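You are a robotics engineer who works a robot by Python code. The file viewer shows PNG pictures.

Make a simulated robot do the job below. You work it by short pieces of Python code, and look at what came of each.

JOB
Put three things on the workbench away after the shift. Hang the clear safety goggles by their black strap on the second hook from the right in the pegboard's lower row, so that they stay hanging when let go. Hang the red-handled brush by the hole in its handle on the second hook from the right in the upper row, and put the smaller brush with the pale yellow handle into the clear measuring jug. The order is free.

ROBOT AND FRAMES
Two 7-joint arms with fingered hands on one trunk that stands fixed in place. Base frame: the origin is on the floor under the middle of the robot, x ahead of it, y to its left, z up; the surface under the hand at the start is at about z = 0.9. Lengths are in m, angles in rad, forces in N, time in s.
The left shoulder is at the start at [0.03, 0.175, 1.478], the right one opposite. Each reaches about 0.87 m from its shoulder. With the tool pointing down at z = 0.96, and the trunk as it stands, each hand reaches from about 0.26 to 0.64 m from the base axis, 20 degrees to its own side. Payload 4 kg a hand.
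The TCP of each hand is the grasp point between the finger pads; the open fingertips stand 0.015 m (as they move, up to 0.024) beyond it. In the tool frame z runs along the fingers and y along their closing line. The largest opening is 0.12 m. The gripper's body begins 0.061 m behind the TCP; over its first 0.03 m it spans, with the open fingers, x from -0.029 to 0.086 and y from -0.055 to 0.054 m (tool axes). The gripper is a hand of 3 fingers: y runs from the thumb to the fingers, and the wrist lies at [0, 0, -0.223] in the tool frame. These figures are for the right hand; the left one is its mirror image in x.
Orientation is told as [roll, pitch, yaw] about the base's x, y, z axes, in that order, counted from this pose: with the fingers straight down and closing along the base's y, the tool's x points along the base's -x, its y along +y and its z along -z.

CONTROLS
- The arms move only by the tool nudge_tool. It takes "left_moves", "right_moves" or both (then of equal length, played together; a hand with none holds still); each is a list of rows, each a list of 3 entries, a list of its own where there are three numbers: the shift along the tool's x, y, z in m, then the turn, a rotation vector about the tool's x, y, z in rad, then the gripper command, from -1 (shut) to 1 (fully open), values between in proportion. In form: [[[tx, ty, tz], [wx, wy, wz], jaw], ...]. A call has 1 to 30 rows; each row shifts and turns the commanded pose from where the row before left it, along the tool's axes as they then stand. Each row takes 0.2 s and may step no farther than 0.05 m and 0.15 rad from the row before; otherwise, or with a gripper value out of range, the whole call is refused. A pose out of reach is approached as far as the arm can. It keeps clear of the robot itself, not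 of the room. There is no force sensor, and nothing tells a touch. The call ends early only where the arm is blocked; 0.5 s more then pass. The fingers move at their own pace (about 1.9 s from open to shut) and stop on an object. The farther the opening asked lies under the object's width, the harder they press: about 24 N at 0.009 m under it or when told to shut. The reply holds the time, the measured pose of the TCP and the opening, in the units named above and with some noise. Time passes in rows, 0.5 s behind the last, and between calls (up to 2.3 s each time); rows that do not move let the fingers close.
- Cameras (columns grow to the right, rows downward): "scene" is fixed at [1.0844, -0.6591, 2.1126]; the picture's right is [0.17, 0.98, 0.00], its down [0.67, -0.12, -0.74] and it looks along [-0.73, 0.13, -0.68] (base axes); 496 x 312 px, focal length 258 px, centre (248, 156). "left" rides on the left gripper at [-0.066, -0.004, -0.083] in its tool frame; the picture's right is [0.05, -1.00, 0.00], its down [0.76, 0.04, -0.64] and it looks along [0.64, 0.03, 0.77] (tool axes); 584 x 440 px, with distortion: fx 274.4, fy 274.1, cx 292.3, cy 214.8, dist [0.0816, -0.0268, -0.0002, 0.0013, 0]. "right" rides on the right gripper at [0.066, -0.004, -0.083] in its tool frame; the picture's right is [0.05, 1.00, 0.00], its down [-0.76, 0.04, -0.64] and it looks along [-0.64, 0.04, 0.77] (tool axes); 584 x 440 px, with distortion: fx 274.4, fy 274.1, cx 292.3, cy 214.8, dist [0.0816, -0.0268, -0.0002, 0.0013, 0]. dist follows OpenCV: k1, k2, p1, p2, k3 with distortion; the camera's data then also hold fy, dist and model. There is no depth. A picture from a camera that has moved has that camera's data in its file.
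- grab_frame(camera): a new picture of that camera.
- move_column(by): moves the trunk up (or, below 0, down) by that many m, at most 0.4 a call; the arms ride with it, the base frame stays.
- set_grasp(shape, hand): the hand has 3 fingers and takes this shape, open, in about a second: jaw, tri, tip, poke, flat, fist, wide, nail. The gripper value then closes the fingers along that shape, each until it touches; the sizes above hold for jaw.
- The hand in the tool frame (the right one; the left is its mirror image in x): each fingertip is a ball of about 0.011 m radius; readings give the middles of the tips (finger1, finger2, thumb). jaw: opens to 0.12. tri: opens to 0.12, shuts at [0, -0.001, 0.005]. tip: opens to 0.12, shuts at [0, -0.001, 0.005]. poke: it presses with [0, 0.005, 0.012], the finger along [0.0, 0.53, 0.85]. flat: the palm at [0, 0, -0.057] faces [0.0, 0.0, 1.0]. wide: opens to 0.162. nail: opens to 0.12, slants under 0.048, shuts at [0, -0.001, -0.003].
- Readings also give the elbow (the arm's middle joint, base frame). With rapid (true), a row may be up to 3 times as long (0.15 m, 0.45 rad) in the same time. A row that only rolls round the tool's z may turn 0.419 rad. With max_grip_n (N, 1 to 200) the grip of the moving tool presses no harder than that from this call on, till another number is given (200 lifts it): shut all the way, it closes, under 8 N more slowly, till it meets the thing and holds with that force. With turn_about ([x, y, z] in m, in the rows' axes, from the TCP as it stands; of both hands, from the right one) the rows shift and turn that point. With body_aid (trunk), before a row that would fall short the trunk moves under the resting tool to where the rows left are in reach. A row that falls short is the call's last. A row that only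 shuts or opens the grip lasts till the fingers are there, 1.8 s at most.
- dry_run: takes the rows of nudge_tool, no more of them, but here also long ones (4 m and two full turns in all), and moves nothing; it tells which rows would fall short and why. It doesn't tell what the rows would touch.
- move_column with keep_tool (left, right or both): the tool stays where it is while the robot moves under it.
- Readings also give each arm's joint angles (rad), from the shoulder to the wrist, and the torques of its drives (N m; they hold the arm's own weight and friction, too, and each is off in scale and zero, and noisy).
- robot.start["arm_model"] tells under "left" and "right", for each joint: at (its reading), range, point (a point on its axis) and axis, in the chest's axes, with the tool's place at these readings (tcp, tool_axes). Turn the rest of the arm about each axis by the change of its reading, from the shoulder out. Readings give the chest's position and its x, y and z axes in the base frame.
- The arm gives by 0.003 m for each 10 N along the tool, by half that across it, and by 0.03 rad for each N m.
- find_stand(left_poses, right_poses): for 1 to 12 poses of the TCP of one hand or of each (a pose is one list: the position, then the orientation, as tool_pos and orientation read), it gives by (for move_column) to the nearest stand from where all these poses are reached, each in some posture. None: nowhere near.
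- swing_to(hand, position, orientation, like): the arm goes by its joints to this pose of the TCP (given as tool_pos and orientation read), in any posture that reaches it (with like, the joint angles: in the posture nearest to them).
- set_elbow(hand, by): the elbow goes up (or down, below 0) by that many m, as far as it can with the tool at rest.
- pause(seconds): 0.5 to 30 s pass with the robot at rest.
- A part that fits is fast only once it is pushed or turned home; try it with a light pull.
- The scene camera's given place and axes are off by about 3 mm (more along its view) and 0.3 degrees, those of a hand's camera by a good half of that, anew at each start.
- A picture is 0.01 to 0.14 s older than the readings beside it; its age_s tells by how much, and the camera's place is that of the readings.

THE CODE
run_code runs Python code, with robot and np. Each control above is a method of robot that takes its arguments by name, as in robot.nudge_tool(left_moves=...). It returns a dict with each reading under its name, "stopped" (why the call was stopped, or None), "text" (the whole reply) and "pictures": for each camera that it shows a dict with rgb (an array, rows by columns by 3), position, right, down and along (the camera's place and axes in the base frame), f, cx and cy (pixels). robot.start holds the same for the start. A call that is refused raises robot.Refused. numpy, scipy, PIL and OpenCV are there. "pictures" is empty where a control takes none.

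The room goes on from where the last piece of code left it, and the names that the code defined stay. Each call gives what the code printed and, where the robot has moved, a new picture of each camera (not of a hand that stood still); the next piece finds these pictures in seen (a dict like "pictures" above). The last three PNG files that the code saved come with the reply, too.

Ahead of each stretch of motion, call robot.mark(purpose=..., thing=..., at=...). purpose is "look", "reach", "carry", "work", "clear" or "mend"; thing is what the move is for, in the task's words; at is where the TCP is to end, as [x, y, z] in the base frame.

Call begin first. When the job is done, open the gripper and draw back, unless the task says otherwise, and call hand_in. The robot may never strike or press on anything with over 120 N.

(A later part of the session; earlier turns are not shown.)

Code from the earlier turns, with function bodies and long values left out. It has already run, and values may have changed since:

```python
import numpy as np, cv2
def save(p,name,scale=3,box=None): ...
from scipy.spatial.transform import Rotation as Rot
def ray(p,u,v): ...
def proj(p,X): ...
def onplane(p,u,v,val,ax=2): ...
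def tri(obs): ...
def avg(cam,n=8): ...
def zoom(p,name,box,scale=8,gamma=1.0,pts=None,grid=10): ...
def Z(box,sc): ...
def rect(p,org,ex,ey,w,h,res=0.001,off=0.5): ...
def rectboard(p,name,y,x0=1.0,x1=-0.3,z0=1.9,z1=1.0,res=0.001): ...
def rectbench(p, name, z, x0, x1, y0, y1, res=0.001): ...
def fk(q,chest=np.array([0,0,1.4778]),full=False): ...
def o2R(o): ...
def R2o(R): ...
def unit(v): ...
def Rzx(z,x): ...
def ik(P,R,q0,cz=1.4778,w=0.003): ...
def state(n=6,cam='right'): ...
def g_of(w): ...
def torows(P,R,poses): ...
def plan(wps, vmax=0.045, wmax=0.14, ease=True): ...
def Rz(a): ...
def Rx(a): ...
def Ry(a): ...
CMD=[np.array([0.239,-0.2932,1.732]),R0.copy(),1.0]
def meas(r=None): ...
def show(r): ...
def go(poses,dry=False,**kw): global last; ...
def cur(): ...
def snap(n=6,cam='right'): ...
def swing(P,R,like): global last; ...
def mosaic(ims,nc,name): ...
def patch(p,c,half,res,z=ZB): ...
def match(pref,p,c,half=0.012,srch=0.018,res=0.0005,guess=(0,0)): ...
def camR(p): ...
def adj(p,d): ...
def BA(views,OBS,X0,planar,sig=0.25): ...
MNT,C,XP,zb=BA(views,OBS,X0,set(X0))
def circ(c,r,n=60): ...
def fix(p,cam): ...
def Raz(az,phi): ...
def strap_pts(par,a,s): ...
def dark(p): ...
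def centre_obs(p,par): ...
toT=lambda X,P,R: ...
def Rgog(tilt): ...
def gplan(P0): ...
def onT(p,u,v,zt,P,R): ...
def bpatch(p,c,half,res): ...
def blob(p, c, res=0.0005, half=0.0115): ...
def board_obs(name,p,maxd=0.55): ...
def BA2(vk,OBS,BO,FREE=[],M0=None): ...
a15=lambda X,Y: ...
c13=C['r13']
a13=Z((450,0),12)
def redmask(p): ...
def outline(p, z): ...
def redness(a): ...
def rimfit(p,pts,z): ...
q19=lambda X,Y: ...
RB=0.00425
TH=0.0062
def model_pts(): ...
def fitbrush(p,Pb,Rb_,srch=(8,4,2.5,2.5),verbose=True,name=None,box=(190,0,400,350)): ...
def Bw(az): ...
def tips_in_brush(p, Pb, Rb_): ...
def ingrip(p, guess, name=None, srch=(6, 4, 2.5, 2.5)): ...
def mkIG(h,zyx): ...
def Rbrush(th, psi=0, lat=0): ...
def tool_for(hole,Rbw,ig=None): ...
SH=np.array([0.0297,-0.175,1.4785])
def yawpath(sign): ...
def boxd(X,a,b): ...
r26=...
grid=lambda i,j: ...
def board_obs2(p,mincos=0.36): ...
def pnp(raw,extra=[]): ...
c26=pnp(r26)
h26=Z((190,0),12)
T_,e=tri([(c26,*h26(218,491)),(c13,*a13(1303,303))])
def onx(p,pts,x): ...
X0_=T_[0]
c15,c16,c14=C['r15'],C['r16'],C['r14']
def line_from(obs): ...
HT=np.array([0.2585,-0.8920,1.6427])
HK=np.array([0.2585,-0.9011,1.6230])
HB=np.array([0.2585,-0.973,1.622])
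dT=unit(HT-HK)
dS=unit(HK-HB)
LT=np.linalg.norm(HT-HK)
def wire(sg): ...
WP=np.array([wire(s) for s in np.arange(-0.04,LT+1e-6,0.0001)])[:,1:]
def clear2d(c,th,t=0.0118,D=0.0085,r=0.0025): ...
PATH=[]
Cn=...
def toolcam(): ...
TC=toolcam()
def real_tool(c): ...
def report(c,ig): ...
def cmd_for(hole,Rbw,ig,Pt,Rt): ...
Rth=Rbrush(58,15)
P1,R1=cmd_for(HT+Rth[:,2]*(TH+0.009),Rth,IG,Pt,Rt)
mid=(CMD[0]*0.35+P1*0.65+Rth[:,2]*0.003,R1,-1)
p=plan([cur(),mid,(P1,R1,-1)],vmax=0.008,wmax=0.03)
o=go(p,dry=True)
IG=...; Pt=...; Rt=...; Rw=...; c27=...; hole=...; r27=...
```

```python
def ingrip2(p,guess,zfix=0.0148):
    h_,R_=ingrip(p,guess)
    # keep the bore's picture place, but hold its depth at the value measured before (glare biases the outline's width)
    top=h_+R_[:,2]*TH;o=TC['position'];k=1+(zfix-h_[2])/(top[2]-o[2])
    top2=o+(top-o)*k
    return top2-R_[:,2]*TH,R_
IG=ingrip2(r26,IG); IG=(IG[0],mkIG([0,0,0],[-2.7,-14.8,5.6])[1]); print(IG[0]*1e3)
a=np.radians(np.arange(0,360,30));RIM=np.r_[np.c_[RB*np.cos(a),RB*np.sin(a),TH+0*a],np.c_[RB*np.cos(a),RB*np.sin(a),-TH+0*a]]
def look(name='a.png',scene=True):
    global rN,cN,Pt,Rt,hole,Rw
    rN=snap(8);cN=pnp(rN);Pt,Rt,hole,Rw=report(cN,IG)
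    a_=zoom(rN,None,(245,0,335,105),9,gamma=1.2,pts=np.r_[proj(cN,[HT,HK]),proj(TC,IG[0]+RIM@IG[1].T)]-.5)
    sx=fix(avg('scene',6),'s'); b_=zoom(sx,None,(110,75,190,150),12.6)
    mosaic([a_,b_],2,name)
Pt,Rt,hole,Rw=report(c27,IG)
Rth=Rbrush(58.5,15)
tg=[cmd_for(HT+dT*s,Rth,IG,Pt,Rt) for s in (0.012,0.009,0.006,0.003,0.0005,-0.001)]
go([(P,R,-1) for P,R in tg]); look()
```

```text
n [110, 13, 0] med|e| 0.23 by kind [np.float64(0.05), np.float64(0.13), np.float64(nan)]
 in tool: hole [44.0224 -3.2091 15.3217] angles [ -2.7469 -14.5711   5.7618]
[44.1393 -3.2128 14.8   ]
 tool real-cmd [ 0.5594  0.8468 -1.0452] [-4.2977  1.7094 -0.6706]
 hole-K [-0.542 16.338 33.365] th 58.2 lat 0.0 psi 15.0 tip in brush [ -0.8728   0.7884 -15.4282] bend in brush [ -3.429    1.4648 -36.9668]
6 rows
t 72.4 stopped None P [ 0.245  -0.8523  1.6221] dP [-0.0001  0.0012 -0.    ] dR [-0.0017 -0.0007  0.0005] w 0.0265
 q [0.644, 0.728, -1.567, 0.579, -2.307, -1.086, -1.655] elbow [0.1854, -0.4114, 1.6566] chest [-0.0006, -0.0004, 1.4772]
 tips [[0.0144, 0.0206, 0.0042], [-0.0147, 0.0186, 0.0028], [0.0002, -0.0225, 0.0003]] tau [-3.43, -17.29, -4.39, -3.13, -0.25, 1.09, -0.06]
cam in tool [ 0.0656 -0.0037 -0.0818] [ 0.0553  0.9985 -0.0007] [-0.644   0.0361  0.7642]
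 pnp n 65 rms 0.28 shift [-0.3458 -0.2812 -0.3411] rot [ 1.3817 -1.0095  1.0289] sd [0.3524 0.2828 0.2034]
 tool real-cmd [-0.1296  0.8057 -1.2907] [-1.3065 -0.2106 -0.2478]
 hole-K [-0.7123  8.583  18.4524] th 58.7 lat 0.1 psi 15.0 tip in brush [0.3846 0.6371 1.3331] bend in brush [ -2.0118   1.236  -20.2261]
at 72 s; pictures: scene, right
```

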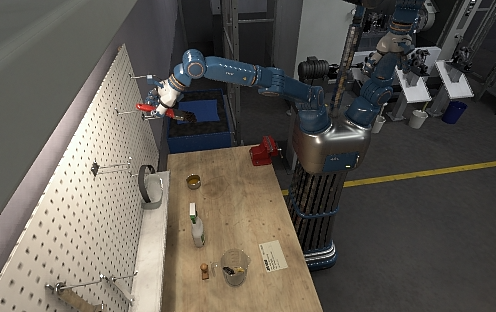

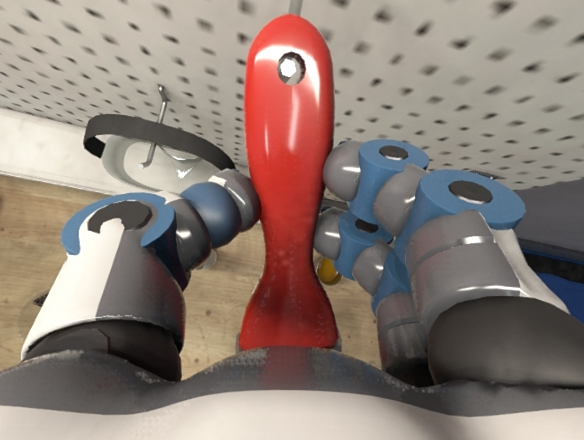

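View /workdir/runs/start0/a.png

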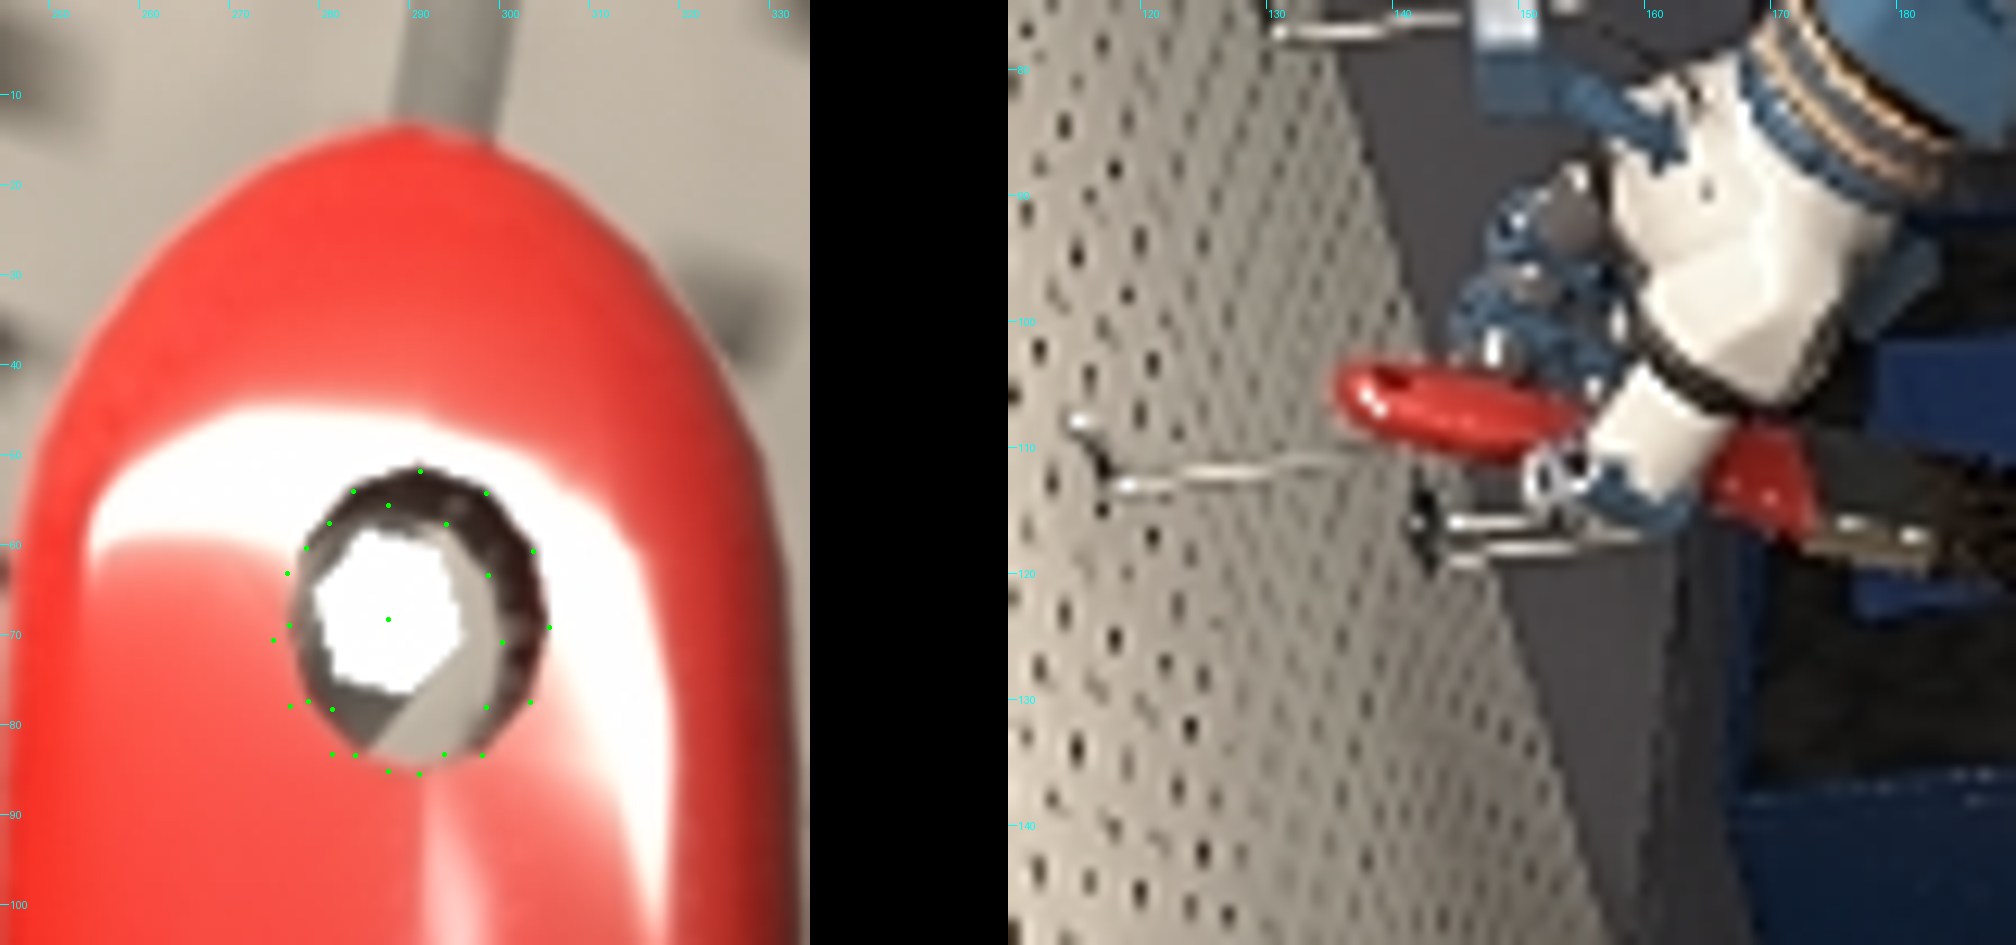

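```python
def look(name='a.png'):
    global rN,cN,Pt,Rt,hole,Rw
    rN=snap(8);cN=pnp(rN);Pt,Rt,hole,Rw=report(cN,IG)
    a_=zoom(rN,None,(240,0,340,125),8,gamma=1.2,pts=np.r_[proj(cN,[HT,HK]),proj(TC,IG[0]+RIM@IG[1].T)]-.5)
    sx=fix(avg('scene',6),'s'); b_=zoom(sx,None,(110,80,190,170),11)
    mosaic([a_,b_],2,name)
HT=HT+np.array([0.0001,-0.0002,0.0001])
dx=np.array([0.0001,0,0])
tg=[cmd_for(wire(s)+dx,Rbrush(th,15),IG,Pt,Rt) for s,th in ((0.018,58.5),(0.015,58.5),(0.012,58.5),(0.009,58.3),(0.007,57.5))]
go([(P,R,-1) for P,R in tg]); look()
```

```text
5 rows
t 73.9 stopped None P [ 0.2476 -0.8597  1.6093] dP [ 0.0017 -0.0001  0.0001] dR [ 0.0018  0.0004 -0.0027] w 0.0265
 q [0.627, 0.747, -1.569, 0.628, -2.304, -1.026, -1.669] elbow [0.1882, -0.4098, 1.6531] chest [-0.0008, -0.0001, 1.4772]
 tips [[0.0144, 0.0206, 0.0042], [-0.0147, 0.0186, 0.0028], [0.0002, -0.0225, 0.0003]] tau [-3.78, -15.9, -4.06, -2.96, -0.14, 0.78, -0.05]
cam in tool [ 0.0648 -0.0023 -0.0823] [0.0549 0.9985 0.0008] [-0.6418  0.0347  0.766 ]
 pnp n 61 rms 0.27 shift [-0.3225  0.2444  0.1309] rot [ 0.6557 -0.9388 -0.8398] sd [0.3456 0.2705 0.2039]
 tool real-cmd [ 0.3039  0.4459 -0.7739] [ 0.8854 -0.2863 -0.3926]
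 hole-K [0.526  2.5268 6.7861] th 57.6 lat -0.0 psi 15.0 tip in brush [ 1.4215 -0.822  14.4037] bend in brush [-1.5845 -0.1201 -7.0843]
at 74 s; pictures: scene, right, a.png
```

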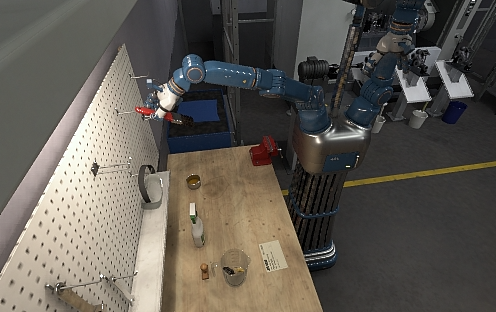

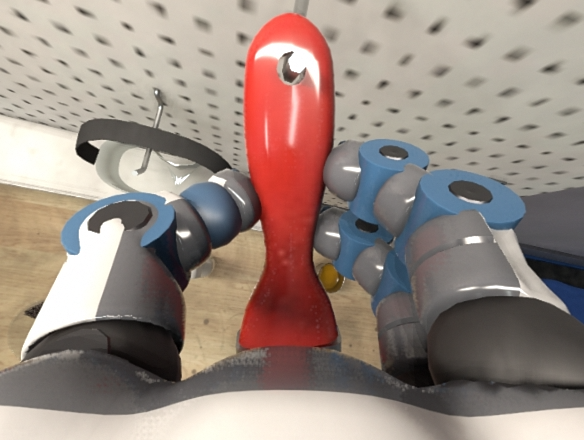

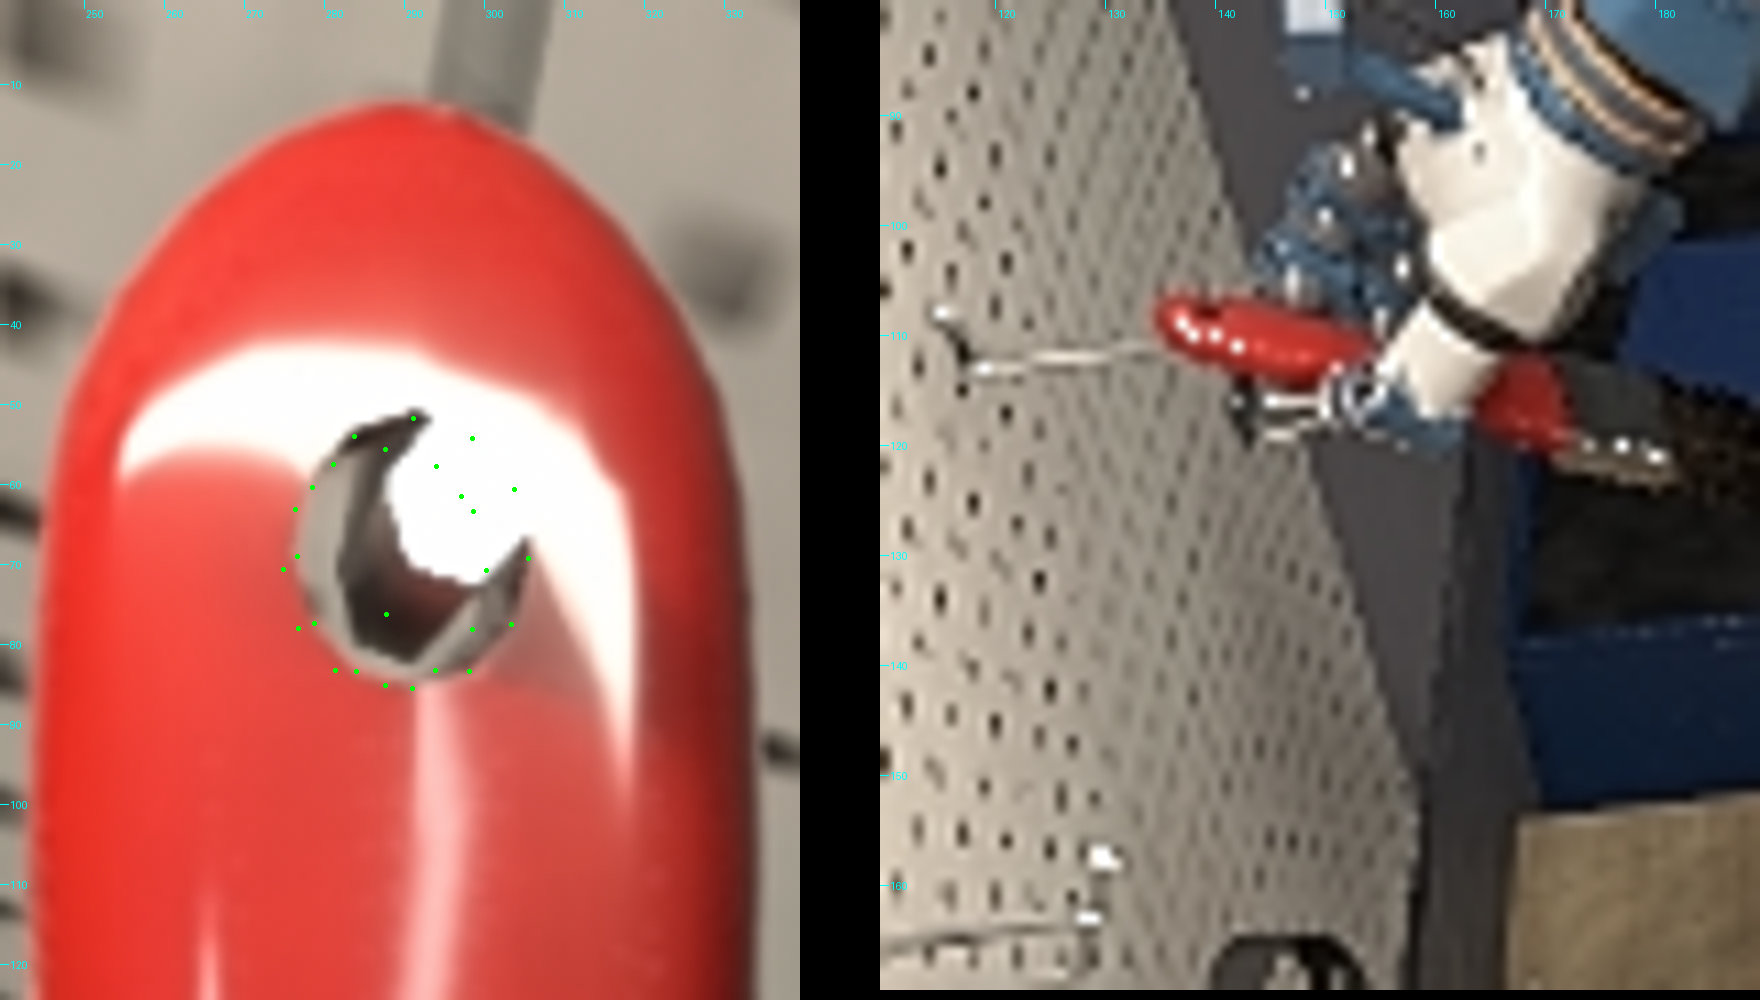

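```python
r29=rN
for r_ in (r26,r27,r29): ingrip(r_,IG)
def cmpimg(a,b,name):
    A=redness(a['rgb']);B=redness(b['rgb'])
    im=np.clip(np.stack([A,B,B],2)*300,0,255)
    zoom(im,name,(220,0,360,360),3.5)
cmpimg(r27,r29,'a.png')
mosaic([zoom(r27,None,(225,280,355,365),7),zoom(r29,None,(225,280,355,365),7)],2,'b.png')
```

```text
n [110, 13, 0] med|e| 0.23 by kind [np.float64(0.05), np.float64(0.13), np.float64(nan)]
 in tool: hole [44.0241 -3.2086 15.3145] angles [ -2.7465 -14.564    5.7552]
 n [111, 9, 0] med|e| 0.2 by kind [np.float64(-0.0), np.float64(-0.06), np.float64(nan)]
 in tool: hole [43.8569 -3.267  16.4572] angles [ -2.5934 -16.2244   5.4582]
 n [111, 8, 0] med|e| 0.19 by kind [np.float64(0.03), np.float64(0.01), np.float64(nan)]
 in tool: hole [44.0903 -3.2508 15.4739] angles [ -2.6048 -15.0986   5.1285]
at 74 s; pictures: a.png, b.png
```

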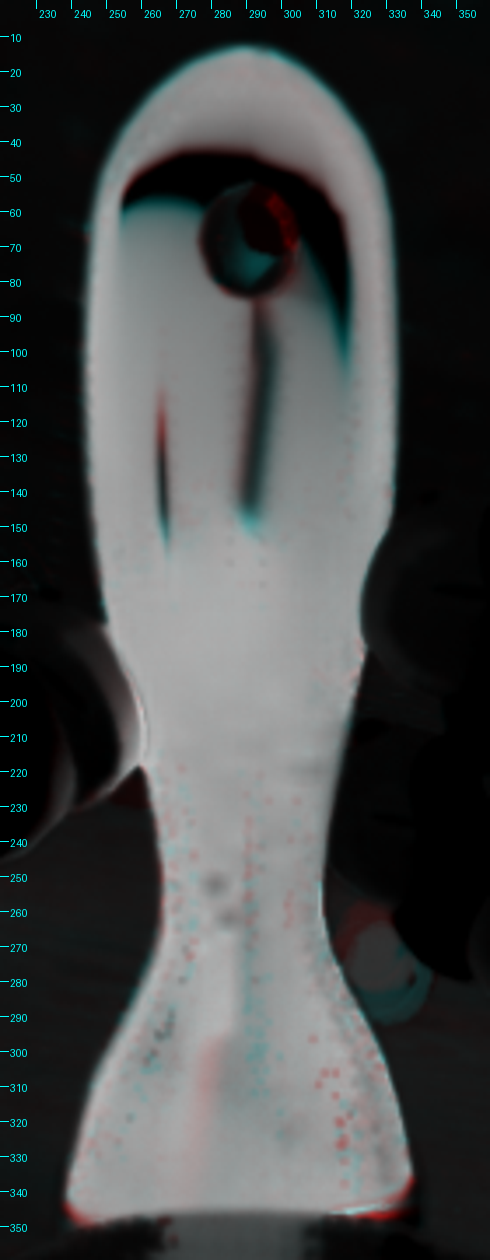

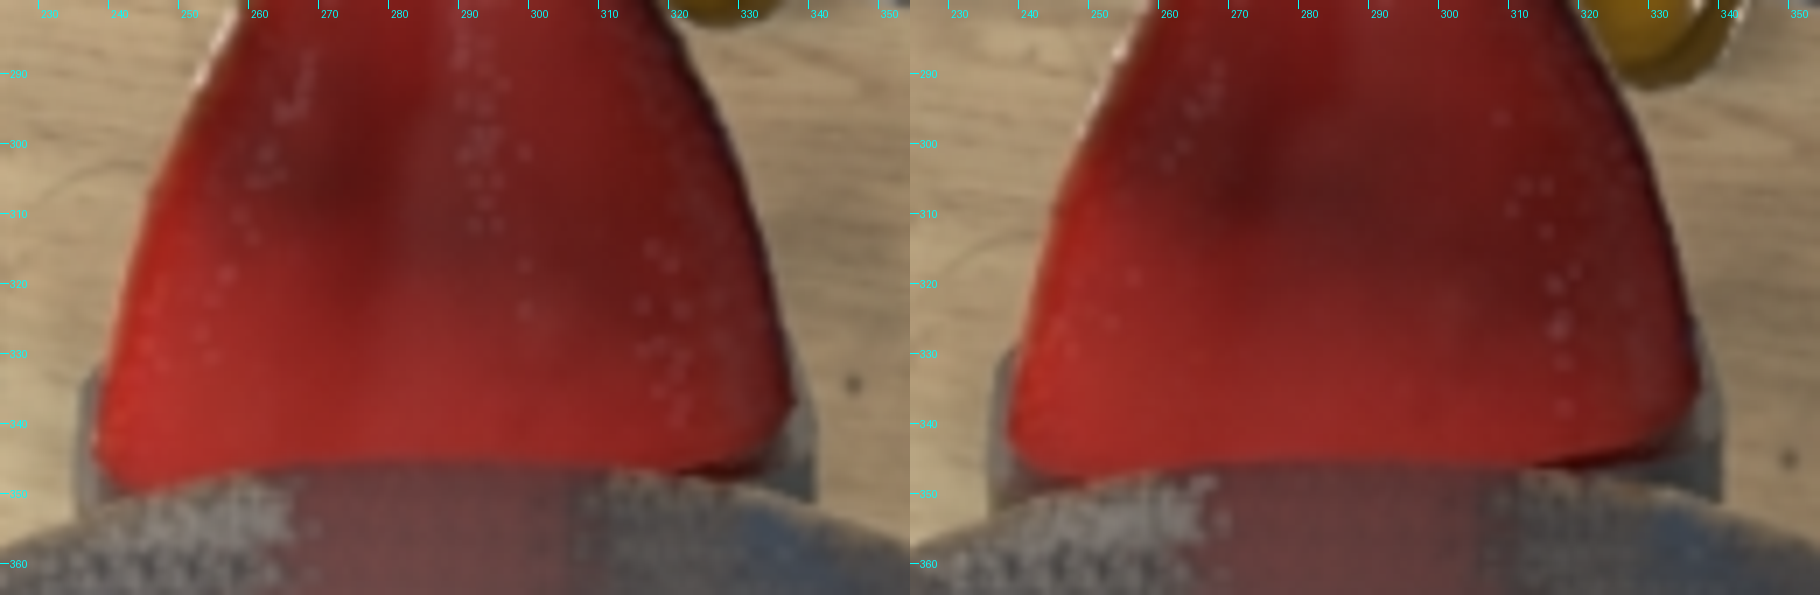

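```python
IG=mkIG([44.3,-3.2,14.0],[-2.7,-13.8,5.4])
Pt,Rt,hole,Rw=report(cN,IG)
PS=np.array([p_[0] for p_ in PATH])[::-1];PT=np.array([p_[1] for p_ in PATH])[::-1];PC=np.array([p_[2] for p_ in PATH])[::-1]
def pathpose(sg,ps):
    th=np.interp(sg,PS,PT);c=[np.interp(sg,PS,PC[:,i]) for i in (0,1)]
    return np.array([0.2586,c[0],c[1]]),Rbrush(th,ps)
tg=[cmd_for(*pathpose(s,15),IG,Pt,Rt) for s in (0.0062,0.0055,0.0048,0.0041,0.0035,0.003)]
o=go([(P,R,-1) for P,R in tg],dry=True)
go([(P,R,-1) for P,R in tg]); look(); r30=rN; ingrip(rN,IG); cmpimg(r29,r30,'b.png')
```

```text
tool real-cmd [ 0.3039  0.4459 -0.7739] [ 0.8854 -0.2863 -0.3926]
 hole-K [0.5703 3.0153 7.4383] th 56.6 lat 0.1 psi 15.1 tip in brush [ 1.7056 -0.9312 13.5605] bend in brush [-1.672  -0.1491 -7.8694]
6 rows: every row is in reach
right fingertips at the last pose, as now bent (base frame): [[0.229, -0.881, 1.611], [0.224, -0.866, 1.586], [0.267, -0.867, 1.591]]
6 rows
t 75.4 stopped None P [ 0.2452 -0.8681  1.5975] dP [-0.0003 -0.      0.001 ] dR [-0.003   0.0006 -0.0009] w 0.0265
 q [0.358, 0.77, -1.635, 1.068, -2.279, -0.534, -1.813] elbow [0.2331, -0.3655, 1.6657] chest [-0.0005, 0.0, 1.4772]
 tips [[0.0164, 0.0205, 0.0033], [-0.0147, 0.0186, 0.0028], [0.0002, -0.0225, 0.0003]] tau [-3.38, -13.02, -4.83, -2.58, -0.11, 0.29, -0.06]
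cam in tool [ 0.0655 -0.0034 -0.0837] [ 0.0521  0.9987 -0.0003] [-0.6417  0.0337  0.7662]
 pnp n 56 rms 0.26 shift [-0.1965  0.3184 -0.9246] rot [ 0.3069  0.3308 -0.9096] sd [0.301  0.2708 0.2037]
 tool real-cmd [-0.3599  1.454   0.088 ] [-4.3837 -0.2871 -1.1866]
 hole-K [-0.5897  1.9167  4.292 ] th 42.7 lat -0.0 psi 15.0 tip in brush [ 6.611  -1.0651 15.6492] bend in brush [-1.6385  1.0516 -4.3189]
 n [111, 17, 0] med|e| 0.24 by kind [np.float64(0.01), np.float64(0.09), np.float64(nan)]
 in tool: hole [44.8369 -3.8698 14.3857] angles [ -3.3073 -13.6533   5.0955]
at 75 s; pictures: scene, right, a.png, b.png
```

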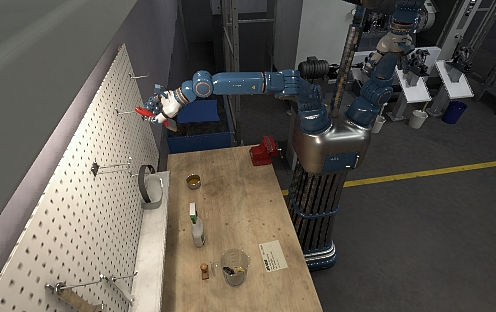

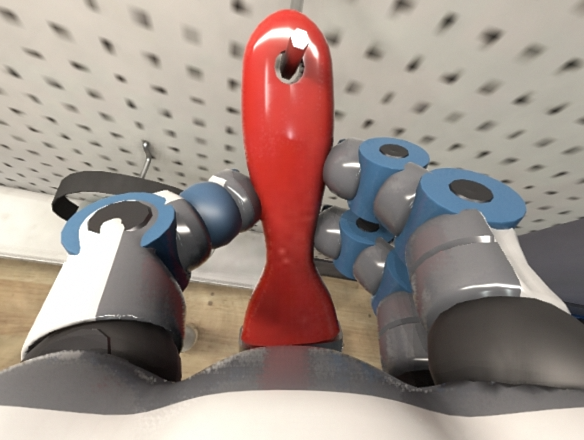

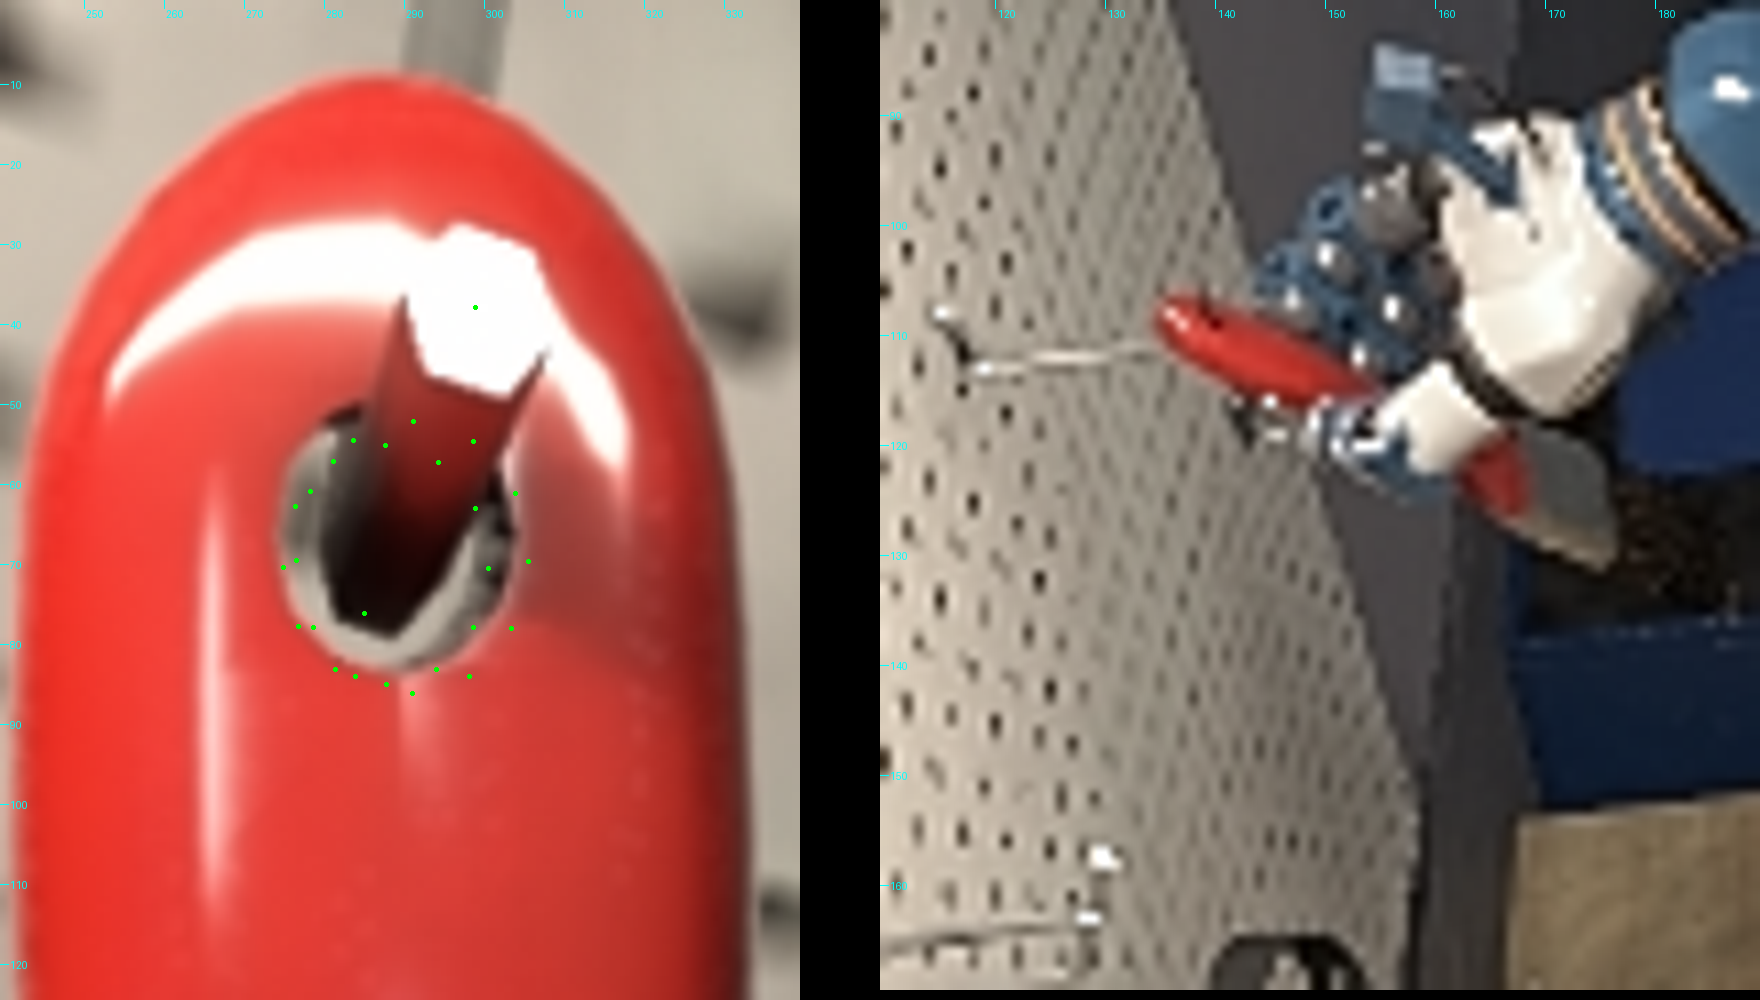

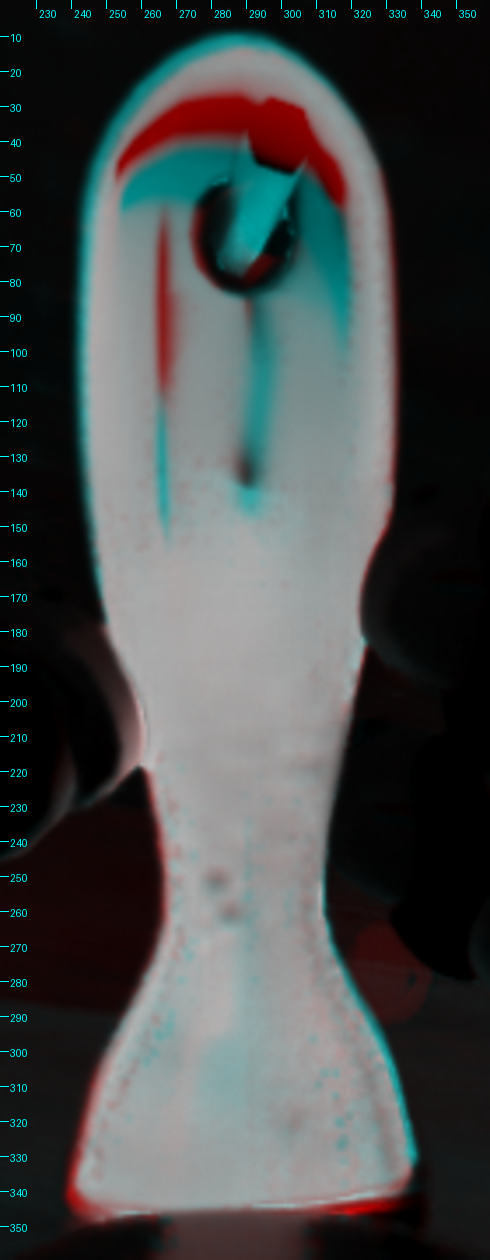

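```python
IG=mkIG([44.9,-3.85,13.2],[-3.3,-12.9,5.1]); Pt,Rt,hole,Rw=report(cN,IG)
print('2D clear now',np.array(clear2d(hole[1:],np.arctan2(Rw[2,2],Rw[1,2])))*1e3)
IG=mkIG([44.6,-3.5,13.2],[-3.0,-12.9,5.1])
tg=[cmd_for(*pathpose(s,15),IG,Pt,Rt) for s in (0.0028,0.0021,0.0014,0.0007,0.0,-0.0005)]
P0,R0_,_=cur()
tg[0]=((P0+tg[0][0])/2,tg[0][1])
go([(P,R,-1) for P,R in tg]); look(); r31=rN; ingrip(rN,IG); cmpimg(r30,r31,'b.png')
```

```text
tool real-cmd [-0.3599  1.454   0.088 ] [-4.3837 -0.2871 -1.1866]
 hole-K [0.2012 2.3996 5.0429] th 41.8 lat -0.2 psi 15.6 tip in brush [ 6.3852 -1.9562 14.6779] bend in brush [-2.1311  0.41   -5.1498]
2D clear now [-1.0109 -0.4127]
6 rows
t 76.9 stopped None P [ 0.2461 -0.8768  1.5896] dP [0.0001 0.0013 0.0017] dR [-0.009   0.0042  0.0004] w 0.0265
 q [0.318, 0.78, -1.564, 1.21, -2.215, -0.206, -1.908] elbow [0.241, -0.3572, 1.6604] chest [0.0008, 0.0003, 1.4774]
 tips [[0.0154, 0.0212, 0.0039], [-0.0147, 0.0186, 0.0028], [0.0004, -0.0227, 0.0019]] tau [-3.38, -12.37, -4.52, -2.55, -0.12, 0.23, -0.09]
cam in tool [ 0.0652 -0.0028 -0.0822] [ 0.0552  0.9984 -0.0024] [-0.6441  0.0375  0.764 ]
 pnp n 51 rms 0.31 shift [-0.1487  0.3764 -0.2214] rot [ 1.4543 -0.8407  1.9689] sd [0.2761 0.2162 0.1898]
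 tool real-cmd [-0.8793  1.6171  0.6484] [-8.9872  4.4394 -3.0472]
 hole-K [-0.2884 -1.1441  2.1482] th 31.2 lat -0.2 psi 15.2 tip in brush [ 9.6217 -2.286  17.7431] bend in brush [-2.2696  0.9154 -0.1345]
 n [112, 17, 6] med|e| 0.35 by kind [np.float64(0.22), np.float64(0.18), np.float64(0.03)]
 in tool: hole [45.1846 -3.841  13.1366] angles [ -3.0729 -11.0791   5.3925]
at 77 s; pictures: scene, right, a.png, b.png
```

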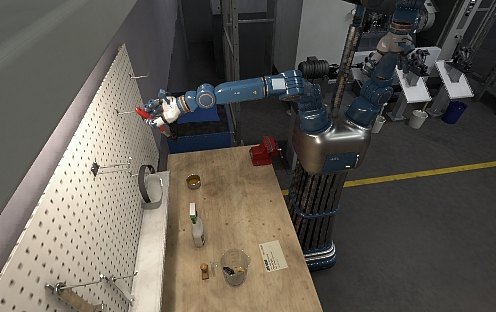

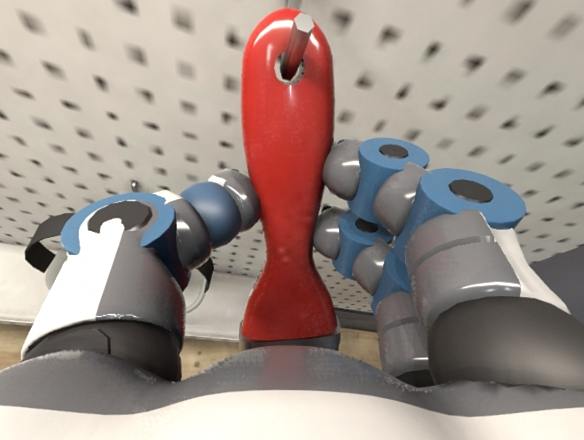

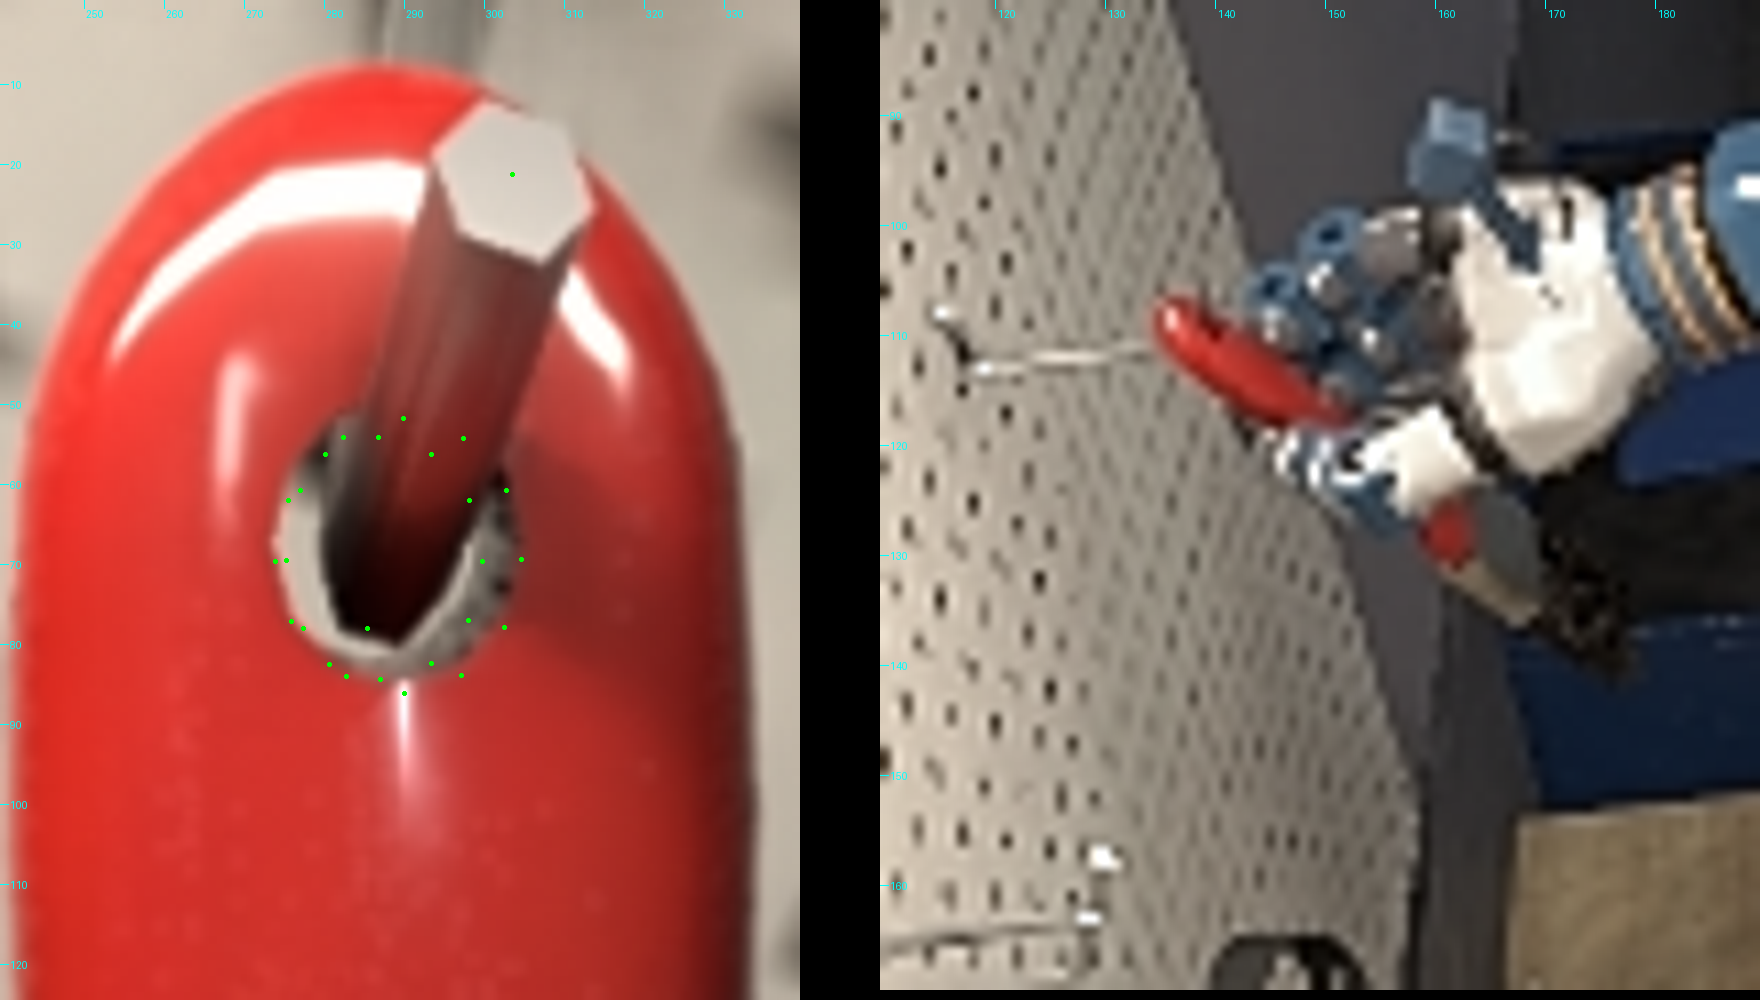

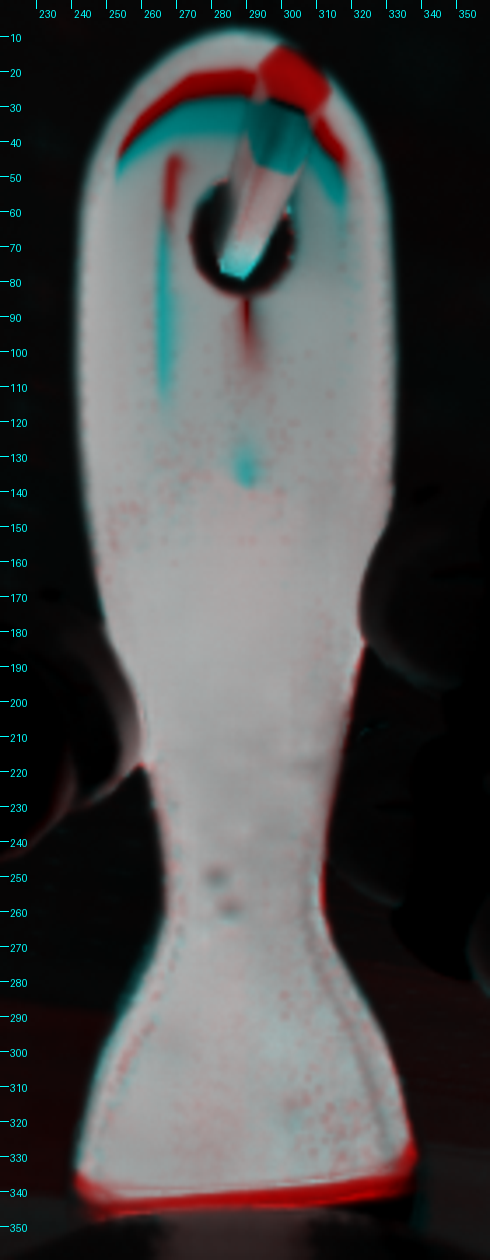

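```python
IG=mkIG([45.2,-3.85,12.2],[-3.1,-11.1,5.3]); Pt,Rt,hole,Rw=report(cN,IG)
IG=mkIG([45.0,-3.6,12.2],[-3.0,-11.1,5.3])
def pp(s,ps,lift):
    h_,R_=pathpose(s,ps); t=np.radians(np.interp(s,PS,PT)); return h_+lift*np.array([0,-np.sin(t),np.cos(t)]),R_
tg=[cmd_for(*pp(s,15,l),IG,Pt,Rt) for s,l in ((-0.0008,0.0008),(-0.0016,0.0008),(-0.0024,0.0008),(-0.0032,0.0007),(-0.004,0.0007),(-0.0048,0.0006))]
print([np.round((t[0]-CMD[0])*1e3,1) for t in tg])
o=go([(P,R,-1) for P,R in tg],dry=True)
if 'every row is in reach' in o['text']:
    go([(P,R,-1) for P,R in tg]); look(); r32=rN; ingrip(rN,IG); cmpimg(r31,r32,'b.png')
```

```text
tool real-cmd [-0.8793  1.6171  0.6484] [-8.9872  4.4394 -3.0472]
 hole-K [ 0.2165 -0.3555  2.9265] th 29.6 lat 0.4 psi 15.4 tip in brush [ 9.7451 -2.6933 16.376 ] bend in brush [-2.6825  0.5081 -1.133 ]
[array([ 0.5, -1. , -0.2]), array([ 0.5, -3.4, -1.8]), array([ 0.5, -5.9, -3.2]), array([ 0.5, -8.3, -4.5]), array([  0.5, -11.2,  -5.8]), array([  0.5, -14.2,  -6.9])]
6 rows: every row is in reach
right fingertips at the last pose, as now bent (base frame): [[0.23, -0.897, 1.599], [0.225, -0.894, 1.57], [0.269, -0.895, 1.575]]
6 rows
t 78.5 stopped None P [ 0.2461 -0.8921  1.583 ] dP [-0.0004  0.0002  0.0021] dR [-0.0061  0.0038 -0.0036] w 0.0265
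 q [0.382, 0.735, -1.311, 1.281, -2.283, 0.237, -1.941] elbow [0.2305, -0.3688, 1.664] chest [0.0005, 0.0001, 1.4774]
 tips [[0.0154, 0.0212, 0.0039], [-0.0147, 0.0186, 0.0028], [0.0004, -0.0227, 0.0019]] tau [-3.1, -12.43, -4.43, -2.94, -0.03, 0.25, -0.07]
cam in tool [ 0.0658 -0.0031 -0.0839] [0.0534 0.9986 0.0017] [-0.6424  0.0331  0.7657]
 pnp n 39 rms 0.29 shift [-0.7123  0.2096 -1.0632] rot [ 0.6103 -0.9347 -0.1487] sd [0.3045 0.2307 0.2105]
 tool real-cmd [-0.9423  1.6508  0.7726] [-6.3317  2.58   -1.2917]
 hole-K [ 0.0342 -5.0809  0.8524] th 15.9 lat 0.2 psi 15.0 tip in brush [13.9188 -3.6003 18.6491] bend in brush [-2.1457  0.5531  4.6512]
 n [111, 19, 0] med|e| 0.49 by kind [np.float64(0.23), np.float64(0.35), np.float64(nan)]
 in tool: hole [44.9457 -3.8149 13.7664] angles [ -2.9085 -12.2679   4.387 ]
at 79 s; pictures: scene, right, a.png, b.png
```

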